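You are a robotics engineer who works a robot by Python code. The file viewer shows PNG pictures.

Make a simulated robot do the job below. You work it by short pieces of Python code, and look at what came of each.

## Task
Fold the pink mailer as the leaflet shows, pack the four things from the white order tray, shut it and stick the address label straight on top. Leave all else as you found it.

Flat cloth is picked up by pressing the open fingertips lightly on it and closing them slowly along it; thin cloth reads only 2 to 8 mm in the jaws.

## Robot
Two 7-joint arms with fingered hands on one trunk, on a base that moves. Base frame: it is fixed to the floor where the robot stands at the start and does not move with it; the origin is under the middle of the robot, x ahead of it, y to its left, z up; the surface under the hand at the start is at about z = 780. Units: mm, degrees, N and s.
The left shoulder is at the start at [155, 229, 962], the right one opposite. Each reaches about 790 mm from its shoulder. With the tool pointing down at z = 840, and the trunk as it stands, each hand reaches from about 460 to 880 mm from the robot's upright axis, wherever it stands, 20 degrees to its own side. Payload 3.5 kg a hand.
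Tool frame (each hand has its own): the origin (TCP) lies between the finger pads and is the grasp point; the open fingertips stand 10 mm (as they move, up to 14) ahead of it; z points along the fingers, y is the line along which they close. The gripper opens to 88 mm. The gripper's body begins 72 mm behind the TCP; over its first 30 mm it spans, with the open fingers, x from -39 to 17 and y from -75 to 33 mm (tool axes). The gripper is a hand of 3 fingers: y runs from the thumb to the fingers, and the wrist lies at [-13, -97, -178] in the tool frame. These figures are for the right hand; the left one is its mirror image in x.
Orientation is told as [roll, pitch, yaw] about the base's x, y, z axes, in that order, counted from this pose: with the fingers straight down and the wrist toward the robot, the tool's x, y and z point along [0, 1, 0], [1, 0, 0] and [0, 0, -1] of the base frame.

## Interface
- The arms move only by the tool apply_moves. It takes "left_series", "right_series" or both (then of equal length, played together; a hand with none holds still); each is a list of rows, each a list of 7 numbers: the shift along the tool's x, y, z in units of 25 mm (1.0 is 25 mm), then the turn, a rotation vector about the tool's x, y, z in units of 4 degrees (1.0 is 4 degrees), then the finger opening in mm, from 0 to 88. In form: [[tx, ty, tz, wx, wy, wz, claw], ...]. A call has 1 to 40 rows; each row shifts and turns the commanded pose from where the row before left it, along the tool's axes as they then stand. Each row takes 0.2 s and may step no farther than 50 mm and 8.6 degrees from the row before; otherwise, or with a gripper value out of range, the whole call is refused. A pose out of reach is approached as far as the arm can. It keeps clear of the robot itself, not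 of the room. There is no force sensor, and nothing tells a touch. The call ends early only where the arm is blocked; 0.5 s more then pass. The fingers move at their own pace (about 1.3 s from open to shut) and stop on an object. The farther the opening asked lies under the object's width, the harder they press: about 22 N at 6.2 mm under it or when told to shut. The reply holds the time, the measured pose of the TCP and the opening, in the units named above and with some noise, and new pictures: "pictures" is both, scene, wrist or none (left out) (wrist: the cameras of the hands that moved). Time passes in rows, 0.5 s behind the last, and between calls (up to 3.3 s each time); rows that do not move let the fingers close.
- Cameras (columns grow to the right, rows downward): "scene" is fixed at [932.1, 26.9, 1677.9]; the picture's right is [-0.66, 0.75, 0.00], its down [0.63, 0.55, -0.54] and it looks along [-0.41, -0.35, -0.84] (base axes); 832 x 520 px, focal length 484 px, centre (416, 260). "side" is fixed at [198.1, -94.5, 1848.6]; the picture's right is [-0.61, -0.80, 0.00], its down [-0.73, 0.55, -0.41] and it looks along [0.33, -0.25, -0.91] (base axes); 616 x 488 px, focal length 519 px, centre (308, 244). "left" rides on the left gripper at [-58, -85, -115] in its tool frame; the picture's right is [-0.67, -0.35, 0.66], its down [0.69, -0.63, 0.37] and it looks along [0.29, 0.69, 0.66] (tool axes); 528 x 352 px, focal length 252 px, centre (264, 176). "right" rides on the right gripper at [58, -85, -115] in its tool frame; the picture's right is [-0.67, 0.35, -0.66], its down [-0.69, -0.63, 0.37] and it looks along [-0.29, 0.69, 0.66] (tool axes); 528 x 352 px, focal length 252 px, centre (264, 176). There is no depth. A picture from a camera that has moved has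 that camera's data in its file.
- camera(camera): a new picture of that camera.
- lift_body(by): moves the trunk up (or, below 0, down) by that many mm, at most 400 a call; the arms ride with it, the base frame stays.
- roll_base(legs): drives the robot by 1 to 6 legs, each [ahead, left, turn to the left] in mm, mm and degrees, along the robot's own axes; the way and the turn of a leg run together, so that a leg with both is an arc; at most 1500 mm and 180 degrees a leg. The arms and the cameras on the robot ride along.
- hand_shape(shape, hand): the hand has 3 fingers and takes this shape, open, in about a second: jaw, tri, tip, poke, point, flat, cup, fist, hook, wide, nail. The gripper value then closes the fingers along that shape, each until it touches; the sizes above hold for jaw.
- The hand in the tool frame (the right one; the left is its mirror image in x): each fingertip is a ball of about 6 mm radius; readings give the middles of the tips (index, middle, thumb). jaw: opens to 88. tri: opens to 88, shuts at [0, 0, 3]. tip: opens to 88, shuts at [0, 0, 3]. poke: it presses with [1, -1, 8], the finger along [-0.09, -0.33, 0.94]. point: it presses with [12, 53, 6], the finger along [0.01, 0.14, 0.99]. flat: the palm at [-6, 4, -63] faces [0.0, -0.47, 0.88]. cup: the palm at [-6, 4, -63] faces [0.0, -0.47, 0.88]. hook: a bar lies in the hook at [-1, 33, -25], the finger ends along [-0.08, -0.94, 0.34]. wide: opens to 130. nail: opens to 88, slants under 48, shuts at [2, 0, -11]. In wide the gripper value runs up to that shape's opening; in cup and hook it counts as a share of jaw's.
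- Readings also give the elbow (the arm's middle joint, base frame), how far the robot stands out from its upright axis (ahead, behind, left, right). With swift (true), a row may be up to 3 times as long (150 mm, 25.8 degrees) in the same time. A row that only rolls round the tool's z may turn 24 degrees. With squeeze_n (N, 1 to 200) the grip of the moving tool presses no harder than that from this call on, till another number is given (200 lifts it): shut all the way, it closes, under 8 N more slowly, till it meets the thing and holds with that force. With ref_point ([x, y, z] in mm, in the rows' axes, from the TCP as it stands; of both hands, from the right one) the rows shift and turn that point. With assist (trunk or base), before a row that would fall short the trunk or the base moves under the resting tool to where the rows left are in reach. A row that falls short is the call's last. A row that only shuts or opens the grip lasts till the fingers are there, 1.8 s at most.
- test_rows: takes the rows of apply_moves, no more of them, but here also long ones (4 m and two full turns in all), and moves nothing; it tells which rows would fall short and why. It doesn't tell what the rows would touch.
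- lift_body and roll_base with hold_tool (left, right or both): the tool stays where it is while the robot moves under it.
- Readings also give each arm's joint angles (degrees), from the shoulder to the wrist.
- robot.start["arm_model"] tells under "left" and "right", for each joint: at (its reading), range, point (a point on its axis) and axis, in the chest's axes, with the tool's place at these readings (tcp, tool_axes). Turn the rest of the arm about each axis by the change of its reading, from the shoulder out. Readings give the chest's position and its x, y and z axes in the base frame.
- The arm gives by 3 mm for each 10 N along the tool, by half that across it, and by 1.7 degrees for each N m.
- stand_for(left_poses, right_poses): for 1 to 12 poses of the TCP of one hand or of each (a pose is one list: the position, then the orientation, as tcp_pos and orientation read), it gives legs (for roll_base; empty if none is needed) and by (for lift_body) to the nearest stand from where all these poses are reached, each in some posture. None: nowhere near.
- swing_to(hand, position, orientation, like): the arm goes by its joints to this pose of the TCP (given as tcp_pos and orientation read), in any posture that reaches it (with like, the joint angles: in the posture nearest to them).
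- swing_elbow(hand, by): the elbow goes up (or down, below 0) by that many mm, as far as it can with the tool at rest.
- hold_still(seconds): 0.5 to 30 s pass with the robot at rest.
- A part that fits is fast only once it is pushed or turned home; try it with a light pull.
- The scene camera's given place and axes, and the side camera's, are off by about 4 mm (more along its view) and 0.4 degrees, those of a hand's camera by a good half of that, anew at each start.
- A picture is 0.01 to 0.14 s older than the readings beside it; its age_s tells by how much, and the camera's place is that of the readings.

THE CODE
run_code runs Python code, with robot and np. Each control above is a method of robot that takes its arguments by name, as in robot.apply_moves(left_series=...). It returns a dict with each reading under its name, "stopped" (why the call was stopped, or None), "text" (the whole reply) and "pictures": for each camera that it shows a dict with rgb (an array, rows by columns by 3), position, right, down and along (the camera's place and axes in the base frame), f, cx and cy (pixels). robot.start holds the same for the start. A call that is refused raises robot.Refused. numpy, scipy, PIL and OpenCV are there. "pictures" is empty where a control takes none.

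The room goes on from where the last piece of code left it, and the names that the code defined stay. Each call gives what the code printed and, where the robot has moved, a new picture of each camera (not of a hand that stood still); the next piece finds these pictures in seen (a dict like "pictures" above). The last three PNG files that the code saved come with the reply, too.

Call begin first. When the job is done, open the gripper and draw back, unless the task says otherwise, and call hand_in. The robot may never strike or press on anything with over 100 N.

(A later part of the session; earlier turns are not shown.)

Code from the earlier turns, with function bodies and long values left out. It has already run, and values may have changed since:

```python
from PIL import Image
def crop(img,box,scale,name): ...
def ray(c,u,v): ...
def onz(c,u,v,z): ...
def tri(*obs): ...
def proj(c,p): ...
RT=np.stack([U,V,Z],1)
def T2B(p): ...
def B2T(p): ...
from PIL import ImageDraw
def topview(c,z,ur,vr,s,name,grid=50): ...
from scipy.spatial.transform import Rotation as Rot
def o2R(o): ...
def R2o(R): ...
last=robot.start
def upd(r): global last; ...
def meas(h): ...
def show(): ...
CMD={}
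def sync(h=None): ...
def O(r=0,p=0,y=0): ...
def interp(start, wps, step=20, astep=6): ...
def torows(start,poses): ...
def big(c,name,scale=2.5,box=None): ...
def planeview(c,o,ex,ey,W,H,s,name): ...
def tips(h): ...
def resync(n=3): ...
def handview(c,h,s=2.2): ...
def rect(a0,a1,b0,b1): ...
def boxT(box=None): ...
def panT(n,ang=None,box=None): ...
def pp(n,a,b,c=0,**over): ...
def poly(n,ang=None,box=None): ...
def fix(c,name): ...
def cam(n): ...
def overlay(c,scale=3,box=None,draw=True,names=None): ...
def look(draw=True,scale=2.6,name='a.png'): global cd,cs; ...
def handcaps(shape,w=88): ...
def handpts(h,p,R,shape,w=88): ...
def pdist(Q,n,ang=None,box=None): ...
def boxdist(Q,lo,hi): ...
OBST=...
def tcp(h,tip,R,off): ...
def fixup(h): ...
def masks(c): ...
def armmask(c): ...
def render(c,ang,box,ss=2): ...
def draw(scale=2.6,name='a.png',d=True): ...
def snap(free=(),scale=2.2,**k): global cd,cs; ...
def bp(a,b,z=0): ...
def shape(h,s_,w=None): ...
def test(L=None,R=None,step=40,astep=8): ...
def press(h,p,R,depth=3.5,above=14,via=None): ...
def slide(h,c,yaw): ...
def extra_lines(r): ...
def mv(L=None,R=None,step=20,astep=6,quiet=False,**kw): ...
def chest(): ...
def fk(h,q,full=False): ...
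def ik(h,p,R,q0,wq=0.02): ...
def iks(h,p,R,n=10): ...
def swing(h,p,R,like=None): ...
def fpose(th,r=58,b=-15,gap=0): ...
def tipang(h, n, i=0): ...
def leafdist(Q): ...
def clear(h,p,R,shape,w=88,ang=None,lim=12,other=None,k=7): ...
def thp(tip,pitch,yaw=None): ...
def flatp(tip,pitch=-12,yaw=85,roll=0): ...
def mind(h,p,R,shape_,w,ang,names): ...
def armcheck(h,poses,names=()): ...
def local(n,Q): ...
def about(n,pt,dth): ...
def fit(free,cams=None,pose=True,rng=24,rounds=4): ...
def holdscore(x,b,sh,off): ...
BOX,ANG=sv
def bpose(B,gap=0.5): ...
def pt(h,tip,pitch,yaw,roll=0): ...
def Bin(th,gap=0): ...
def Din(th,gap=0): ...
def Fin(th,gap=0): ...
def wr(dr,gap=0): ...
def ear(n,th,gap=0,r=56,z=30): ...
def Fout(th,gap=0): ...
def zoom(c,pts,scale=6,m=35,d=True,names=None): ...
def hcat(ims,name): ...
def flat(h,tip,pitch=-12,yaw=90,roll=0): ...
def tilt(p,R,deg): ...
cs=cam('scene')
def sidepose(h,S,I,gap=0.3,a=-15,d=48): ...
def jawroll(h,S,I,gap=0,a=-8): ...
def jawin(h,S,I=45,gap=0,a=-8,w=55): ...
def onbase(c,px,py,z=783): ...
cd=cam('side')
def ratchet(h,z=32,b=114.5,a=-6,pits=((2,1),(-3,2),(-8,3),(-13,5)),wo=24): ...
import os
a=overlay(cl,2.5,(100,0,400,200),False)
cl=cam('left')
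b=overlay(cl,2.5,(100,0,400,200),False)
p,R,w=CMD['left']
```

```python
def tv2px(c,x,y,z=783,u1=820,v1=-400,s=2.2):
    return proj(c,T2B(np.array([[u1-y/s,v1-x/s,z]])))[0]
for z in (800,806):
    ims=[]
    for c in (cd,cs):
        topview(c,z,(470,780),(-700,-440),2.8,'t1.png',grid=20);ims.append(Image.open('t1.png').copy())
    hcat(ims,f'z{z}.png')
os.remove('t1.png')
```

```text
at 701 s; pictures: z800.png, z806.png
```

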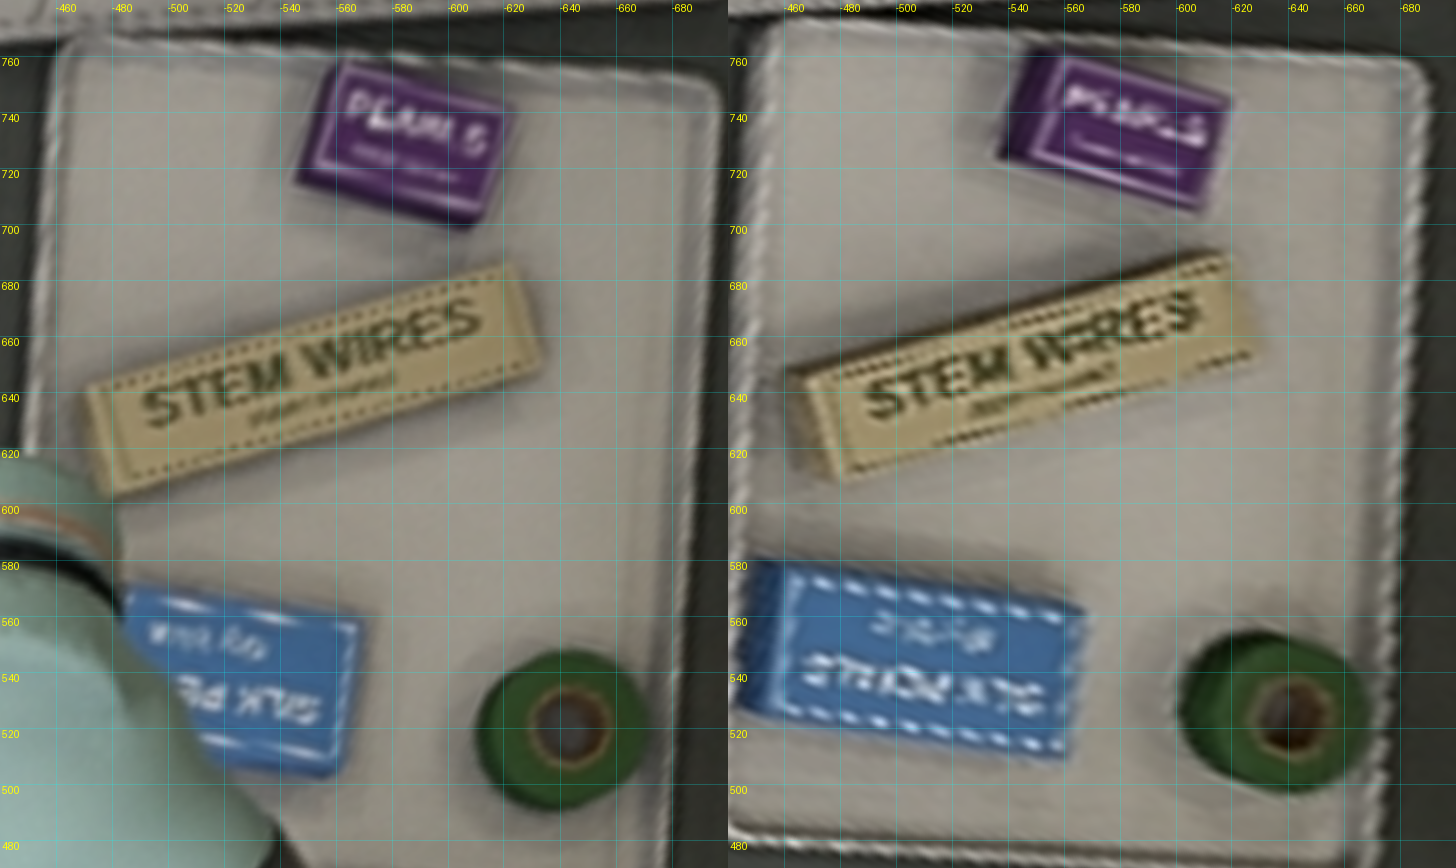

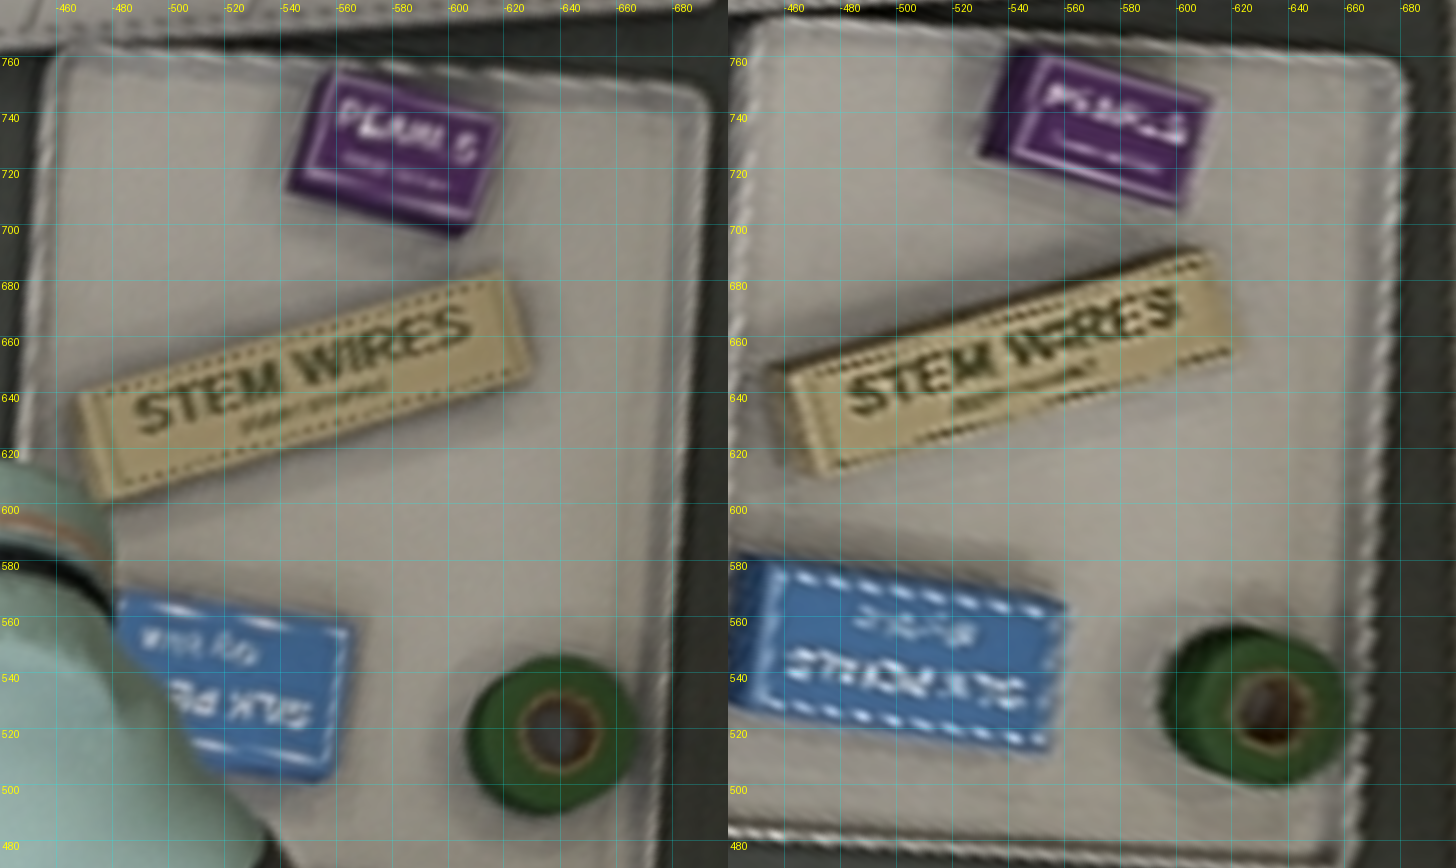

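```python
IT={'yel':dict(c=(647.5,-553),yaw=15.7,L=159,W=39.5),'blu':dict(c=(542.5,-511),yaw=-8.4,L=109,W=53.5),'tape':dict(c=(523,-644),yaw=-15,L=55,W=55),'pur':dict(c=(733,-586),yaw=-16,L=65,W=42)}
def bpose(p,R): return [float(x) for x in T2B(np.array(p,float))]+[float(x) for x in R2o(RT@R)]
picks=[bpose([*v['c'],793],O(0,0,v['yaw'])) for v in IT.values()]
places=[bpose(bp(20,0,10),O(0,0,-2)),bpose(bp(-15,35,10),O(0,0,-2)),bpose(bp(-15,35,130),O(0,0,-2))]
for P in (picks,picks+places):
    r=robot.stand_for(right_poses=P);print(r['text'])
print(last['robot x, y, heading'],B2T(np.array([*last['robot x, y, heading'][:2],0])))
for a in (10,20,25): print(a,clear('right',bp(a,0,10),O(0,0,-2),'jaw',52,lim=12))
for a in (-10,-15,-20): print(a,clear('right',bp(a,35,10),O(0,0,-2),'jaw',64,lim=12))
```

```text
legs: [[150.0, -75.0, 0.0]]
by: -100.0
legs: [[150.0, -150.0, 0.0]]
by: 0.0
[-10.0, 62.0, -24.5] [-34.99284035  52.14883627   0.        ]
10 base/mid2:1.0 base/idx2:1.5 base/thb2:2.0 table/mid2:3.5 table/idx2:4.0 table/thb2:4.5
20 base/mid2:1.0 base/idx2:1.5 base/thb2:2.0 table/mid2:3.5 table/idx2:4.0 table/thb2:4.5
25 base/mid2:1.0 base/idx2:1.5 base/thb2:2.0 table/mid2:3.5 table/idx2:4.0 table/thb2:4.5 B/mid0:8.4
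-10 base/mid2:1.0 base/idx2:1.5 base/thb2:2.0 table/mid2:3.5 table/idx2:4.0 table/thb2:4.5
-15 base/mid2:1.0 base/idx2:1.5 base/thb2:2.0 table/mid2:3.5 table/idx2:4.0 table/thb2:4.5
-20 base/mid2:1.0 base/idx2:1.5 base/thb2:2.0 table/mid2:3.5 table/idx2:4.0 table/thb2:4.5 F/thb0:8.9
at 701 s; pictures: scene, side
```

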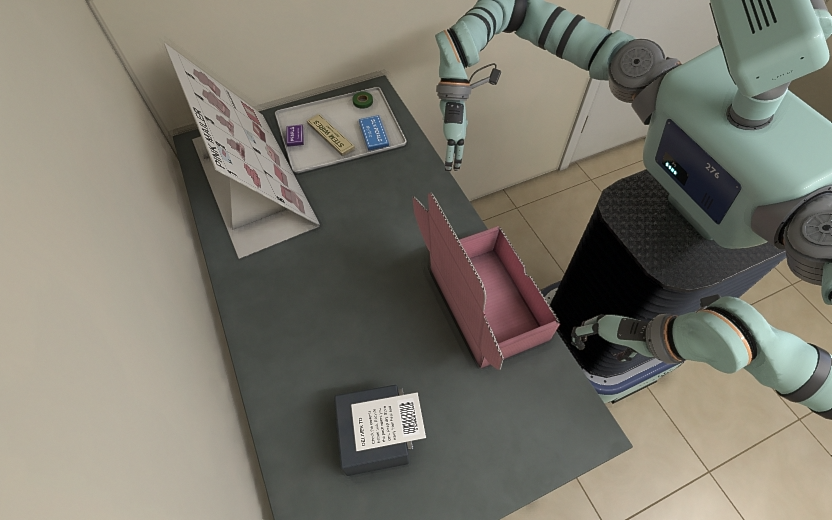

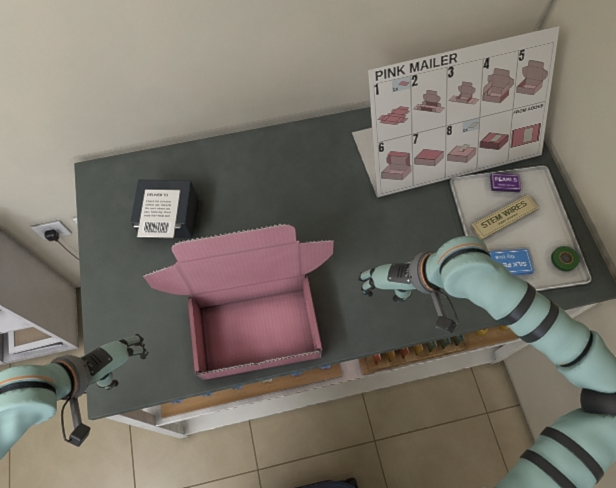

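```python
Lp=[(np.array([350,380,1000.]),O(0,0,-10),50)];Rq=[(np.array([420,-260,950.]),O(0,0,0),60)]
test(L=Lp,R=Rq);armcheck('right',[Rq[0][:2]])
mv(L=Lp,R=Rq,step=25,astep=8)
print(B2T(last['right_elbow']).round(),last['stands out'])
```

```text
8 rows: ['every row is in reach']
right keep worst (198, 'wall', 0) elbow z [1150]
right mid worst (198, 'wall', 0) elbow z [1148]
left at [350.5 385.  997.8] [ -0.4  -0.1 -10. ] err [ 0.5  5.  -2.2] w 50.2 q [72, 138, -47, 140, 124, -51, 39]
right at [ 420.4 -262.8  951.1] [ 0.  -0.1 -0. ] err [ 0.4 -2.8  1.1] w 56.9 q [64, 111, -39, 136, 99, -71, 78]
[ 110. -469. 1154.] [515.0, 264.0, 555.0, 595.0]
at 704 s; pictures: scene, right, left, side
```

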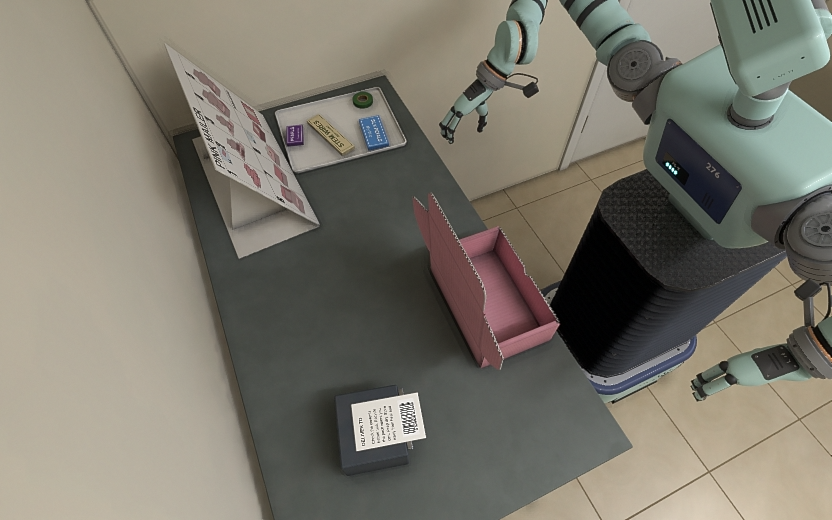

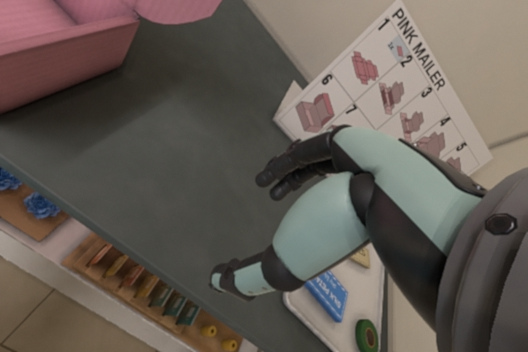

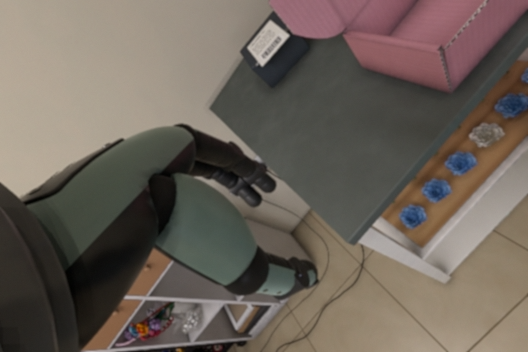

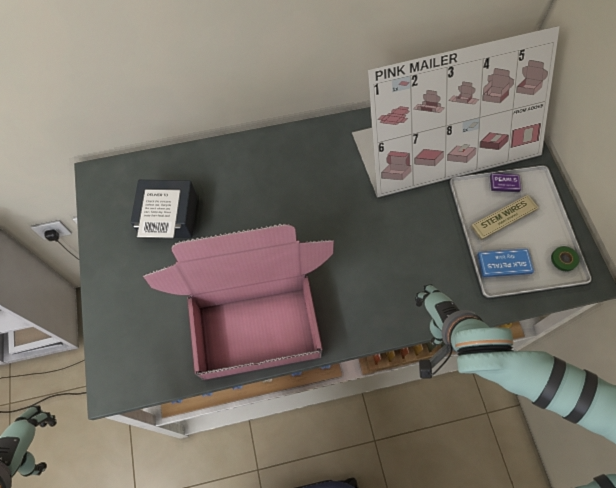

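```python
def basepos():
    x,y,hd=last['robot x, y, heading'];return B2T(np.array([x,y,0.]))[:2],hd+24.7
def goto(u,v,hd=0,**kw):
    b,h=basepos();d=np.array([u,v])-b;c,s=np.cos(np.radians(h)),np.sin(np.radians(h))
    r=upd(robot.roll_base(legs=[[float(c*d[0]+s*d[1]),float(-s*d[0]+c*d[1]),float(hd-h)]],**kw));sync()
    print('base',np.round(basepos()[0]),round(basepos()[1],1),r['stopped'],extra_lines(r))
goto(85,-75)
OBST['tray']=((455,-700,780),(775,-440,800))
for n,v in IT.items():
    P=[(np.array([*v['c'],z]),O(0,0,v['yaw'])) for z in (900,793)]
    print(n);test(R=P);armcheck('right',P)
```

```text
base [ 77. -79.] -0.5 None []
yel
9 rows: ['every row is in reach']
right keep worst (61, 'wall', 0) elbow z [1071, 1022]
right mid worst (60, 'wall', 0) elbow z [1053, 989]
blu
7 rows: ['every row is in reach']
right keep worst (59, 'wall', 1) elbow z [1174, 1123]
right mid worst (57, 'wall', 1) elbow z [1182, 1118]
tape
10 rows: ['every row is in reach']
right keep worst (36, 'wall', 1) elbow z [1183, 1145]
right mid worst (36, 'wall', 1) elbow z [1190, 1149]
pur
11 rows: ['every row is in reach']
right keep worst (96, 'wall', 1) elbow z [1053, 1008]
right mid worst (96, 'wall', 1) elbow z [1035, 969]
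at 706 s; pictures: scene, right, left, side
```

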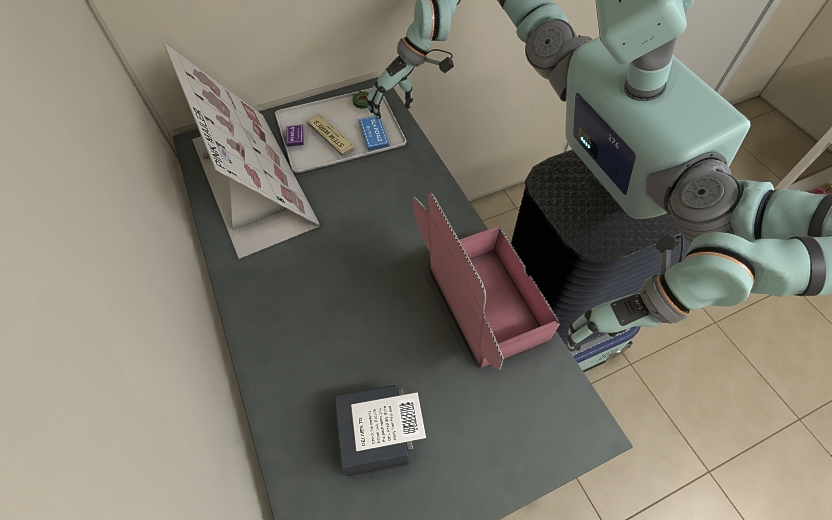

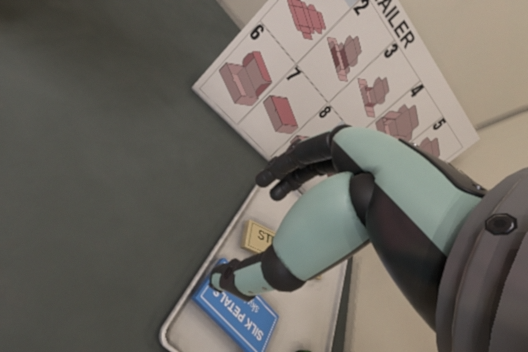

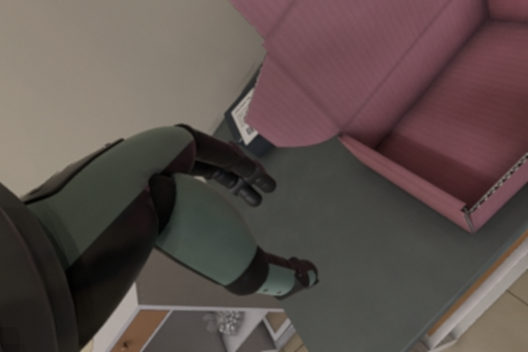

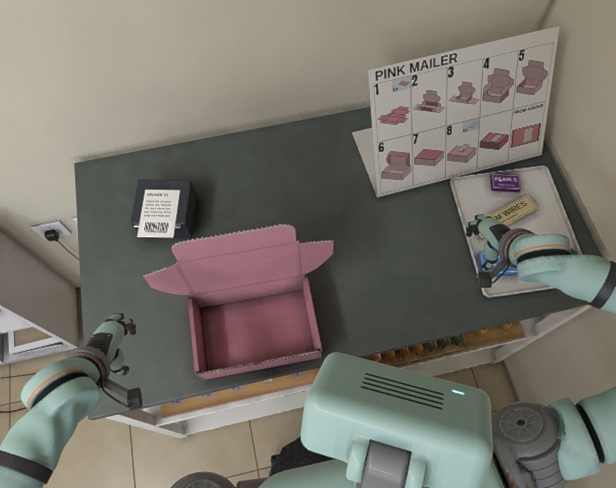

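```python
v=IT['yel'];Ry=O(0,0,v['yaw'])
mv(R=[(np.array([*v['c'],870]),Ry,62)],step=25)
fixup('right')
cr=cam('right')
def itempoly(v,z): 
    R2=Rot.from_euler('z',v['yaw'],degrees=True).as_matrix()
    if v['L']==v['W']: return np.array([[v['c'][0]+27.5*np.cos(t),v['c'][1]+27.5*np.sin(t),z] for t in np.linspace(0,2*np.pi,24)])
    return np.array([np.array([*v['c'],z])+R2@np.array([a*v['W']/2,b*v['L']/2,0]) for a,b in((1,1),(1,-1),(-1,-1),(-1,1),(1,1))])
def drawpolys(c,polys,s=3,box=None,col='cyan'):
    im=Image.fromarray(c['rgb']);box=box or (0,0,im.width,im.height);im=im.crop(box);im=im.resize((int(im.width*s),int(im.height*s)),Image.LANCZOS);d=ImageDraw.Draw(im)
    for P in polys:
        P=np.array(P,float)
        if ((T2B(P)-c['position'])@np.array(c['along'])).min()<5: continue
        px=(proj(c,T2B(P))-np.array(box[:2]))*s;d.line([tuple(q) for q in px],fill=col)
    return im
drawpolys(cr,[itempoly(v,796) for v in IT.values()]).save('z.png')
print(B2T(last['right_elbow']).round())
```

```text
right at [ 649.4 -553.6  868.9] [-0.1  0.1 15.9] err [ 1.9 -0.6 -1.1] w 60.0 q [55, 95, -46, 88, 118, -54, 4]
[ 271. -604. 1084.]
at 709 s; pictures: scene, right, side, z.png
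```

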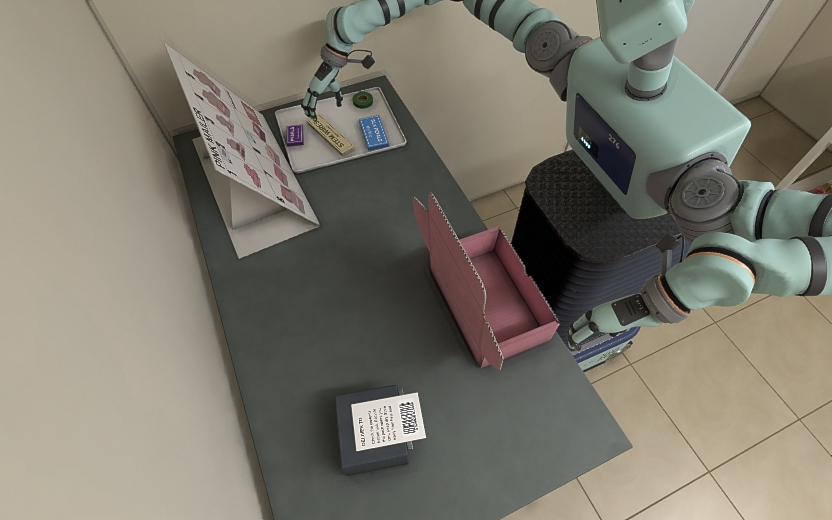

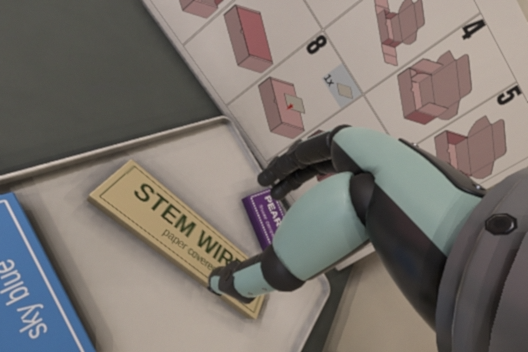

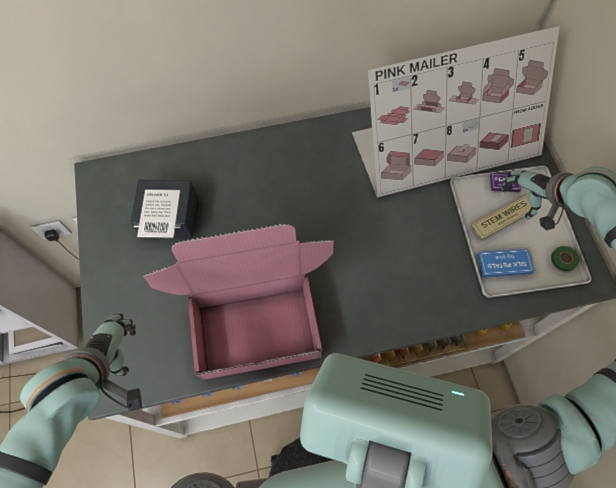

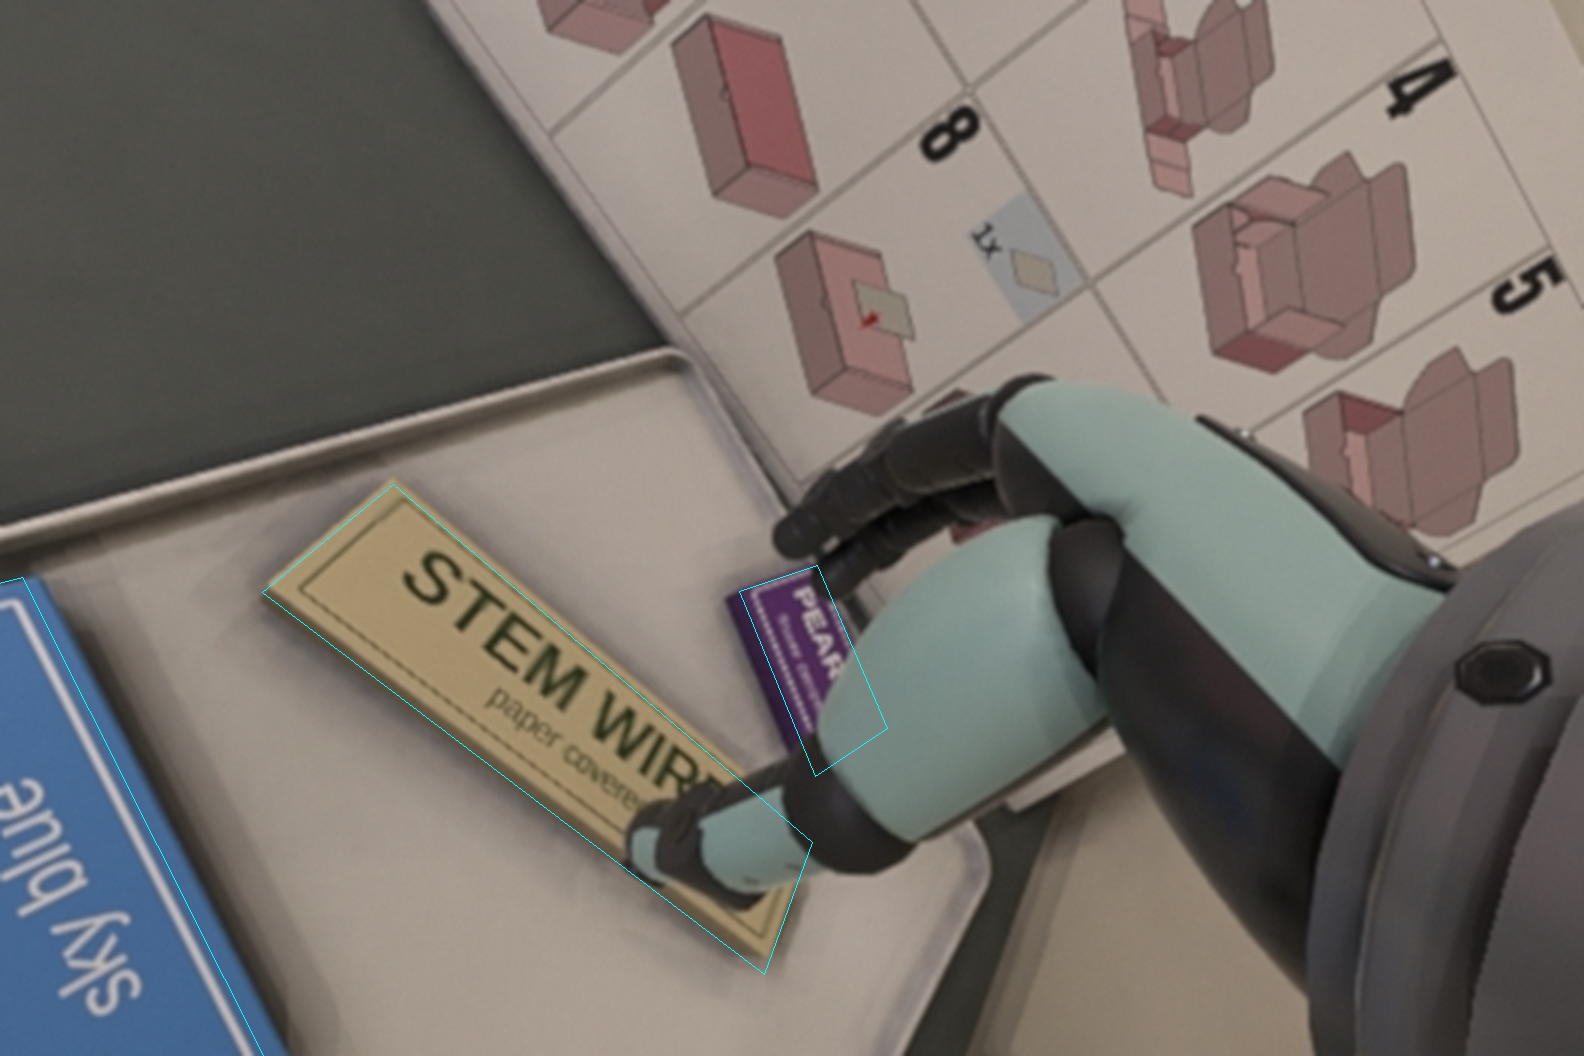

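```python
v['c']=(649,-553)
mv(R=[(np.array([*v['c'],815]),Ry,58)],step=15,quiet=True);fixup('right')
mv(R=[(np.array([*v['c'],793.5]),Ry,58)],step=6)
print(tips('right').round(1))
mv(R=[(None,None,0)],squeeze_n=12)
print(tips('right').round(1))
c1=cam('right')
p,R,w=CMD['right']
mv(R=[(p+[0,0,40],R)],step=8)
c2=cam('right')
hcat([drawpolys(c1,[itempoly(v,796)],1.5),drawpolys(c2,[itempoly(v,836)],1.5)],'z.png')
```

```text
right at [ 647.7 -552.3  796.3] [ 0.2  0.1 15.3] err [-1.3  0.7  2.8] w 56.6 q [49, 90, -47, 86, 111, -44, 2]
[[ 680.9 -537.3  793.6]
 [ 684.6 -552.3  793.1]
 [ 613.6 -562.3  794.7]]
right at [ 647.6 -552.3  796.4] [ 0.2  0.1 15.3] err [-1.4  0.7  2.9] w 34.8 q [49, 90, -47, 86, 111, -44, 2]
[[ 668.9 -541.5  793.2]
 [ 672.3 -555.   793.2]
 [ 623.5 -558.7  794.9]]
right at [ 647.6 -553.7  834.2] [ 0.1  0.1 15.3] err [-1.4 -0.7  0.7] w 7.0 q [51, 93, -46, 88, 114, -49, 4]
at 715 s; pictures: scene, right, side, z.png
```

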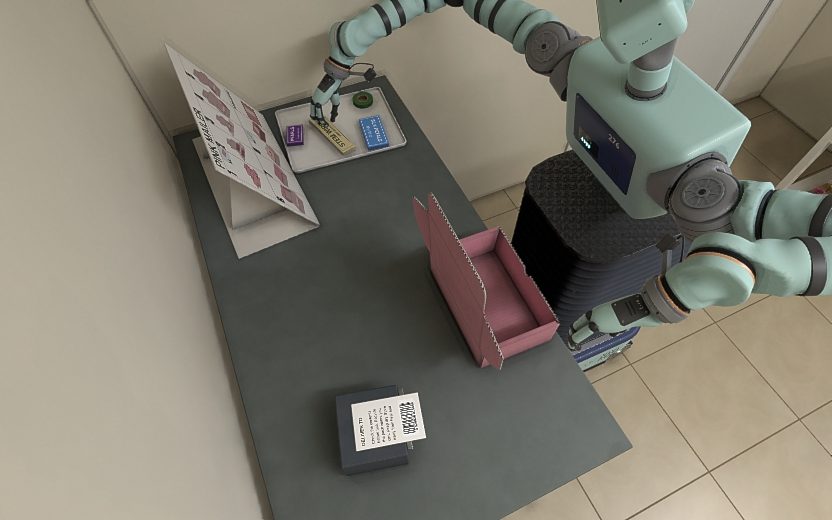

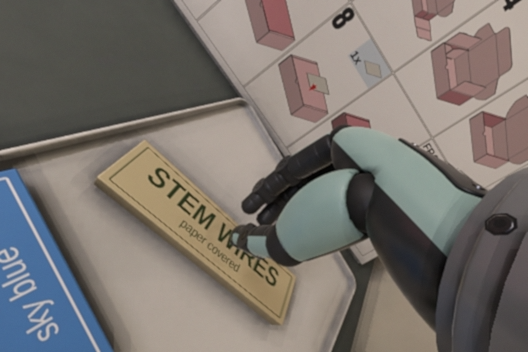

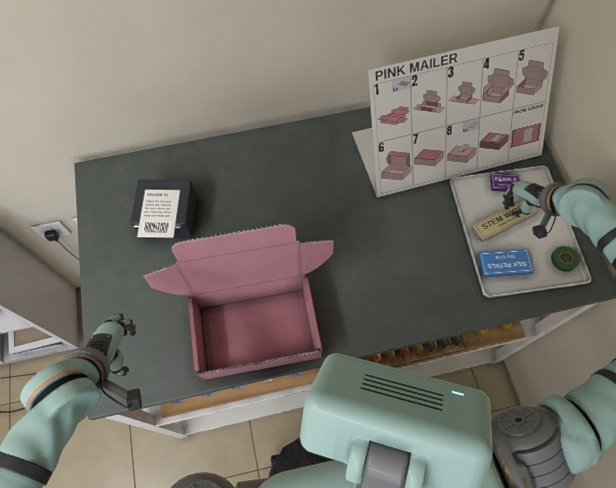

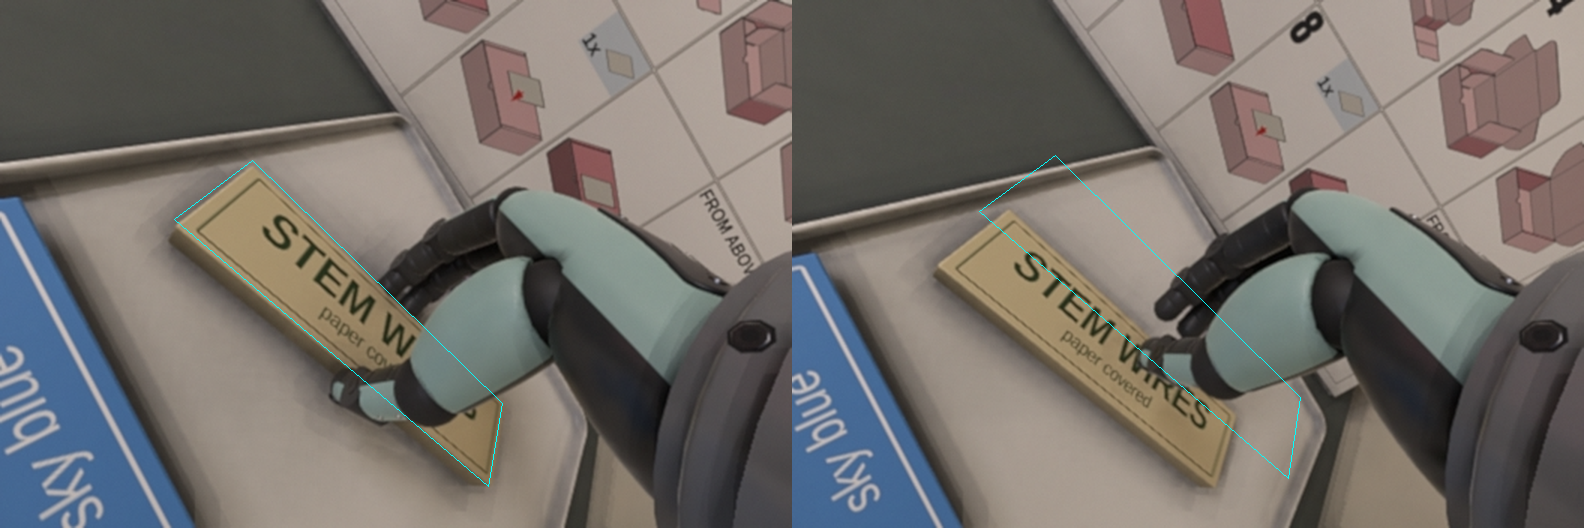

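```python
mv(R=[(None,None,58)],quiet=True)
mv(R=[(np.array([*v['c'],806]),Ry,58)],step=8);fixup('right')
for z in (800,797,795,793,791.5,790):
    mv(R=[(np.array([*v['c'],z]),Ry,58)],step=4,quiet=True)
    print(z,meas('right')[0].round(1),tips('right')[:,2].round(1),last['right_width'])
    if meas('right')[0][2]-z>3.2: break
```

```text
right at [ 649.6 -554.5  809. ] [ 0.2  0.1 15.3] err [ 0.6 -1.5  3. ] w 59.7 q [51, 91, -49, 86, 112, -45, 2]
800 [ 646.6 -549.5  797.8] [793.4 794.1 794.6] 59.7
797 [ 648.  -551.2  796. ] [791.7 792.3 792.8] 59.7
795 [ 646.6 -550.7  794.6] [790.3 790.3 791.4] 59.7
793 [ 647.7 -551.3  793.7] [789.5 789.6 790.3] 59.7
791.5 [ 647.7 -551.   792.6] [788.7 789.6 789.5] 50.6
790 [ 648.5 -550.7  794.3] [790.2 791.9 791.9] 52.4
at 721 s; pictures: scene, right, side
```

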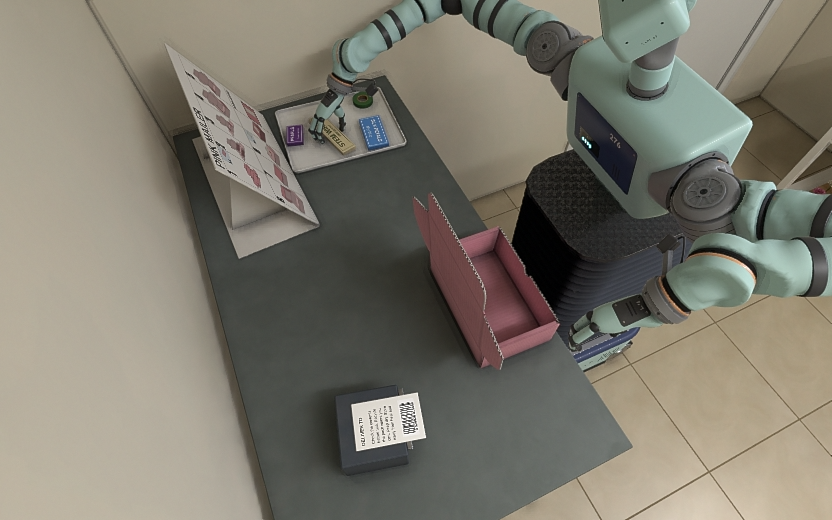

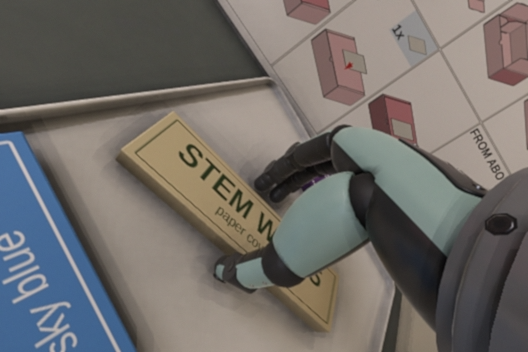

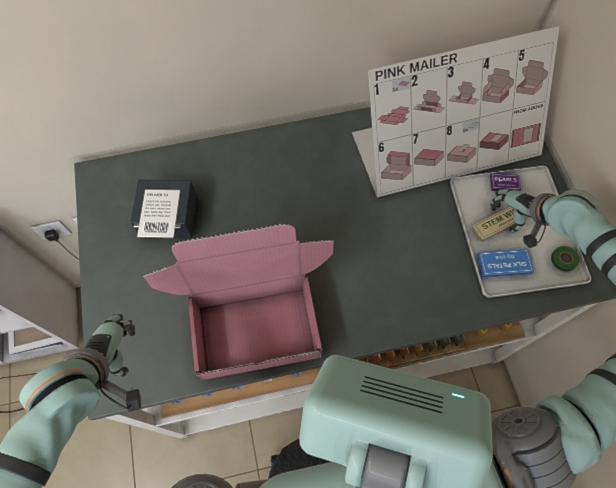

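```python
mv(R=[(np.array([*v['c'],791.7]),Ry,58)],step=4,quiet=True)
mv(R=[(None,None,0)],squeeze_n=12)
print(tips('right').round(1))
c1=cam('right')
p,R,w=CMD['right']
mv(R=[(p+[0,0,12],R)],step=4)
c2=cam('right')
hcat([drawpolys(c1,[itempoly(v,796)],1.5),drawpolys(c2,[itempoly(v,807)],1.5)],'z.png')
```

```text
right at [ 648.3 -551.2  794.1] [ 0.1 -0.1 15.7] err [-0.7  1.8  2.4] w 37.9 q [50, 90, -49, 86, 111, -43, 0]
[[ 670.2 -539.7  791. ]
 [ 675.1 -552.9  791.7]
 [ 625.4 -556.9  792.4]]
right at [ 648.6 -551.4  804.3] [ 0.1 -0.1 15.8] err [-0.4  1.6  0.6] w 37.8 q [51, 90, -49, 86, 112, -44, 1]
at 724 s; pictures: scene, right, side, z.png
```

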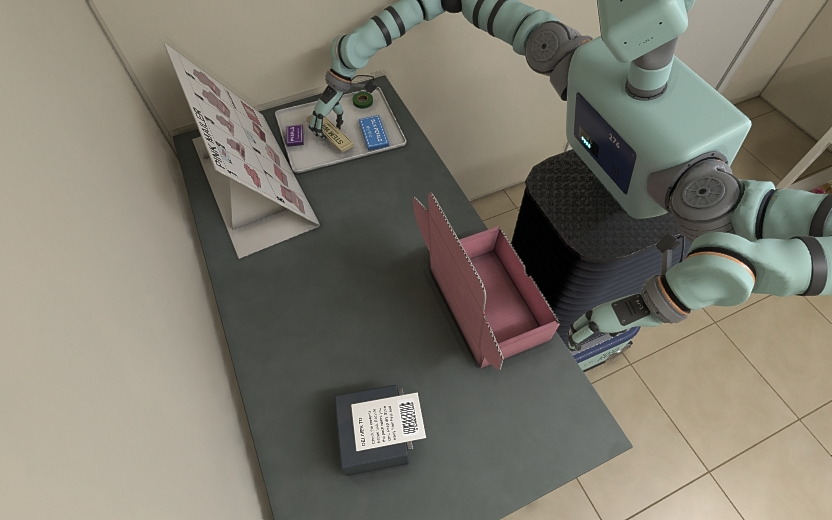

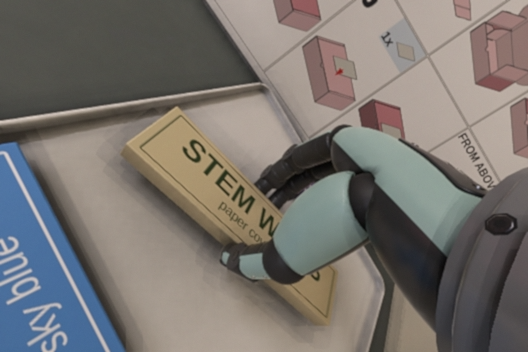

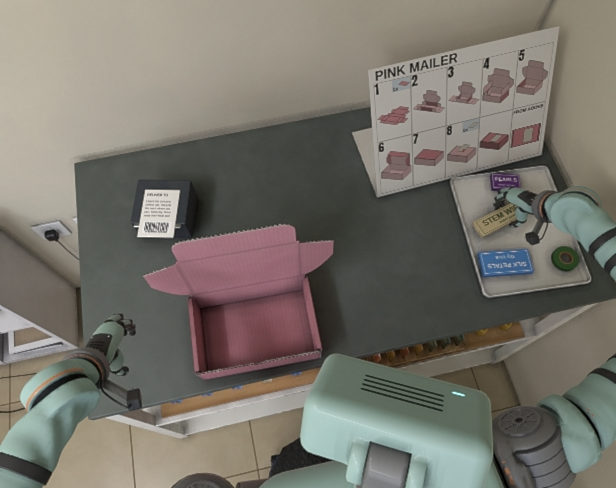

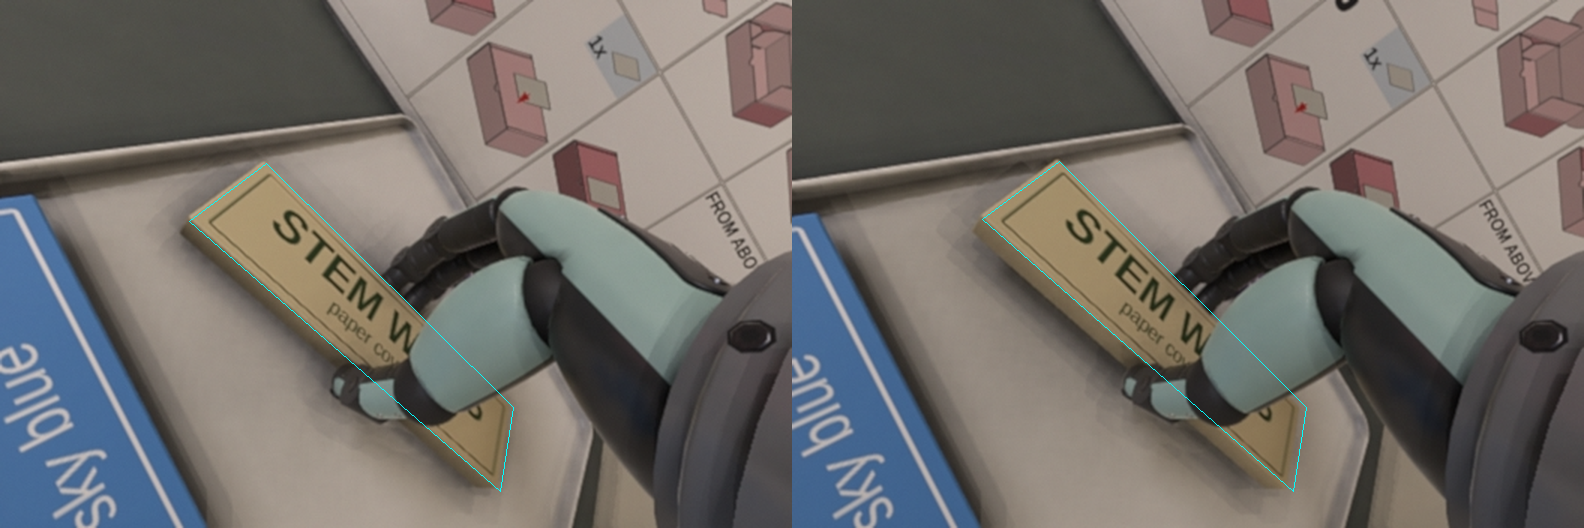

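```python
p,R,w=CMD['right']
mv(R=[(np.array([635,-548,900.]),R)],step=12)
Rb=O(0,0,BOX['yaw'])
path=[(np.array([520,-330,915.]),O(0,0,5)),(bp(-5,-100,130),Rb),(bp(12,0,125),Rb)]
oth=('left',*meas('left'),'jaw',50)
for q in path+[(bp(20,0,12),Rb)]: print(clear('right',*q,'jaw',38,lim=25,other=oth))
test(R=path+[(bp(20,0,12),Rb)]);armcheck('right',path+[(bp(20,0,12),Rb)],names=['F','SR','DR'])
```

```text
right at [ 634.9 -546.4  899.4] [ 0.1  0.1 15.7] err [-0.1  1.6 -0.6] w 37.8 q [56, 100, -44, 92, 120, -55, 7]



base/mid2:3.0 base/idx2:3.5 base/thb2:4.0 table/mid2:5.5 table/idx2:6.0 table/thb2:6.5 base/idx1:15.5
20 rows: ['every row is in reach']
right keep worst (66, 'wall', 0) elbow z [1046, 1099, 1083, 1008]
right mid worst (67, 'wall', 0) elbow z [1097, 1165, 1161, 1053]
at 726 s; pictures: scene, right, side
```

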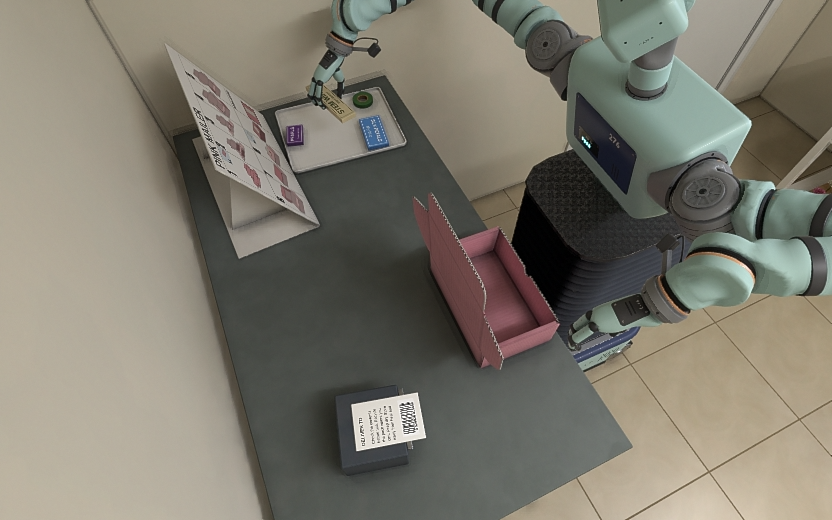

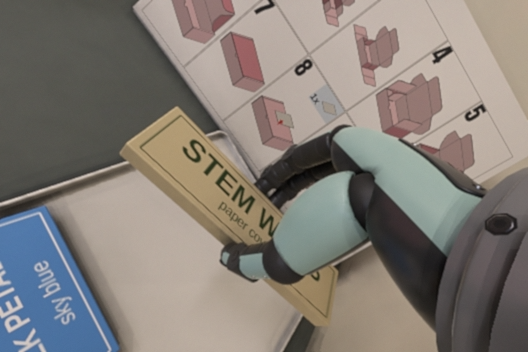

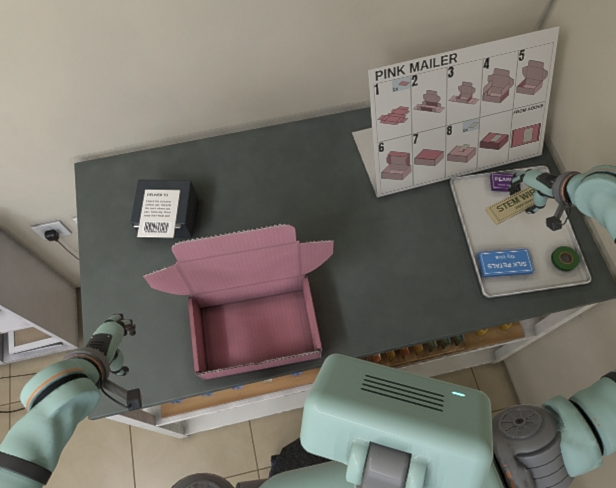

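```python
mv(R=path,step=25)
fixup('right')
print(clear('right',bp(26,0,11),Rb,'jaw',50,lim=12))
mv(R=[(bp(20,0,60),Rb),(bp(26,0,20),Rb)],step=12)
fixup('right')
cr=cam('right');overlay(cr,2,(0,0,528,352),True).save('z.png')
```

```text
right at [522.4  46.7 902.4] [ 0.2  0.1 -1.7] err [-0.3  1.9 -5.6] w 35.3 q [110, 15, -72, 101, 103, -128, 152]
base/mid2:2.0 base/idx2:2.5 base/thb2:3.0 table/mid2:4.5 table/idx2:5.0 table/thb2:5.5 B/mid0:8.1
right at [536.1  45.1 806.4] [-0.2 -0.3 -2.2] err [-0.5  0.7  3.4] w 34.8 q [96, 11, -78, 97, 85, -122, 147]
at 735 s; pictures: scene, right, side, z.png
```

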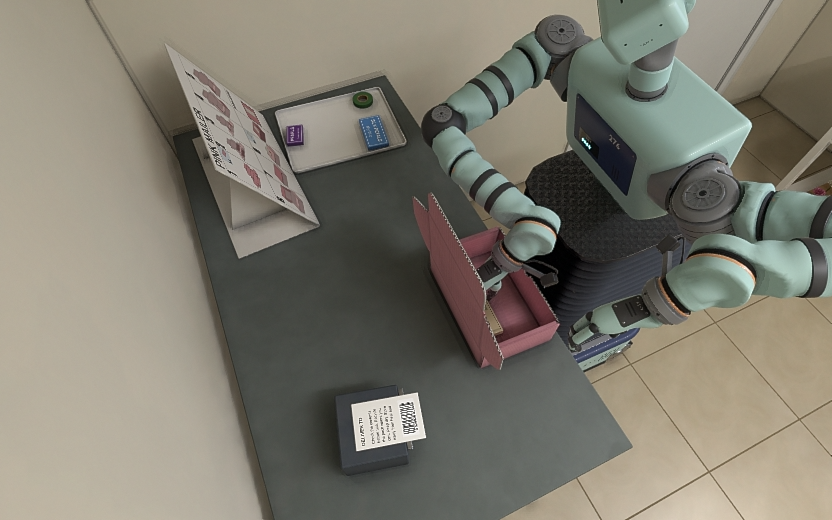

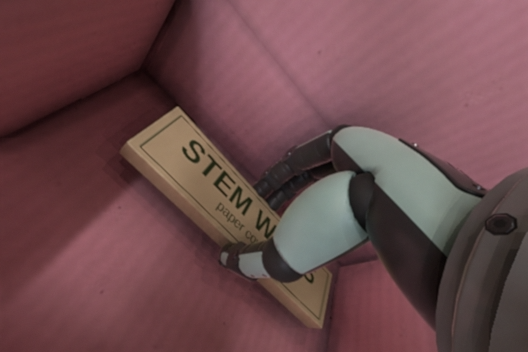

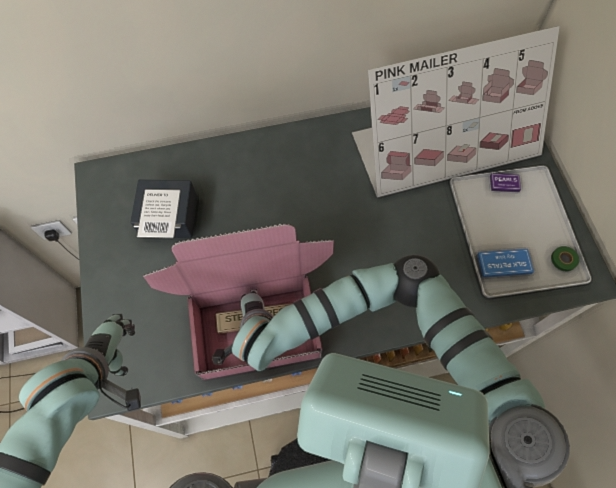

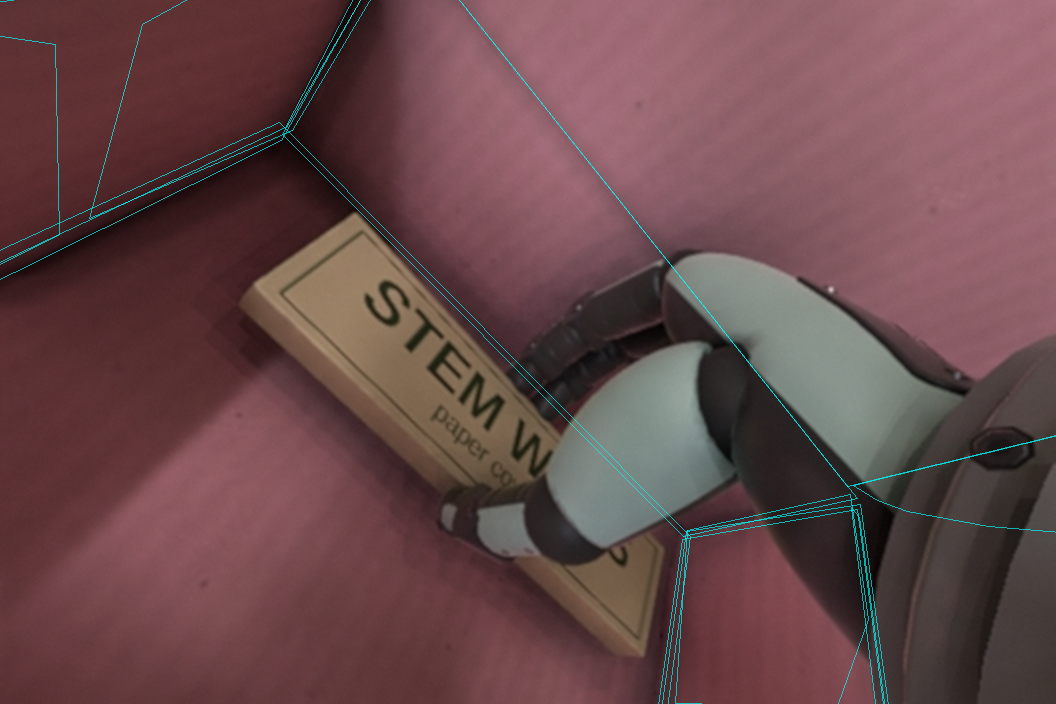

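```python
mv(R=[(bp(26,0,10.3),Rb)],step=5)
mv(R=[(None,None,50)],quiet=True)
mv(R=[(bp(24,0,45),Rb)],step=10,quiet=True)
mv(R=[(bp(-18,0,45),Rb,0)],step=10,quiet=True);mv(R=[(None,None,0)],quiet=True);fixup('right')
mv(R=[(bp(-18,0,11.5),Rb,0)],step=8)
print(local('base',tips('right')).round(1))
cr=cam('right')
vv=dict(IT['yel']);vv['c']=bp(26,0)[:2];vv['yaw']=BOX['yaw']
drawpolys(cr,[itempoly(vv,796),[bp(75,-109),bp(75,109),bp(-75,109)]],2).save('z.png')
print(clear('right',bp(21,0,11.5),Rb,'jaw',0,lim=12))
```

```text
right at [537.1  43.9 795.4] [-0.1  0.1 -2.3] err [ 0.5 -0.5  2.1] w 35.8 q [95, 11, -79, 96, 83, -120, 145]
right at [493.3  46.5 798.2] [-0.1 -0.3 -1.7] err [0.6 0.7 3.7] w 0.1 q [98, 10, -82, 103, 89, -126, 157]
[[-16.4   6.8  11.6]
 [-17.5  -8.   12.8]
 [-18.8  -0.2  14. ]]
base/mid2:2.5 base/idx2:3.0 base/thb2:3.5 table/mid2:5.0 table/idx2:5.5 table/thb2:6.0
at 742 s; pictures: scene, right, side, z.png
```

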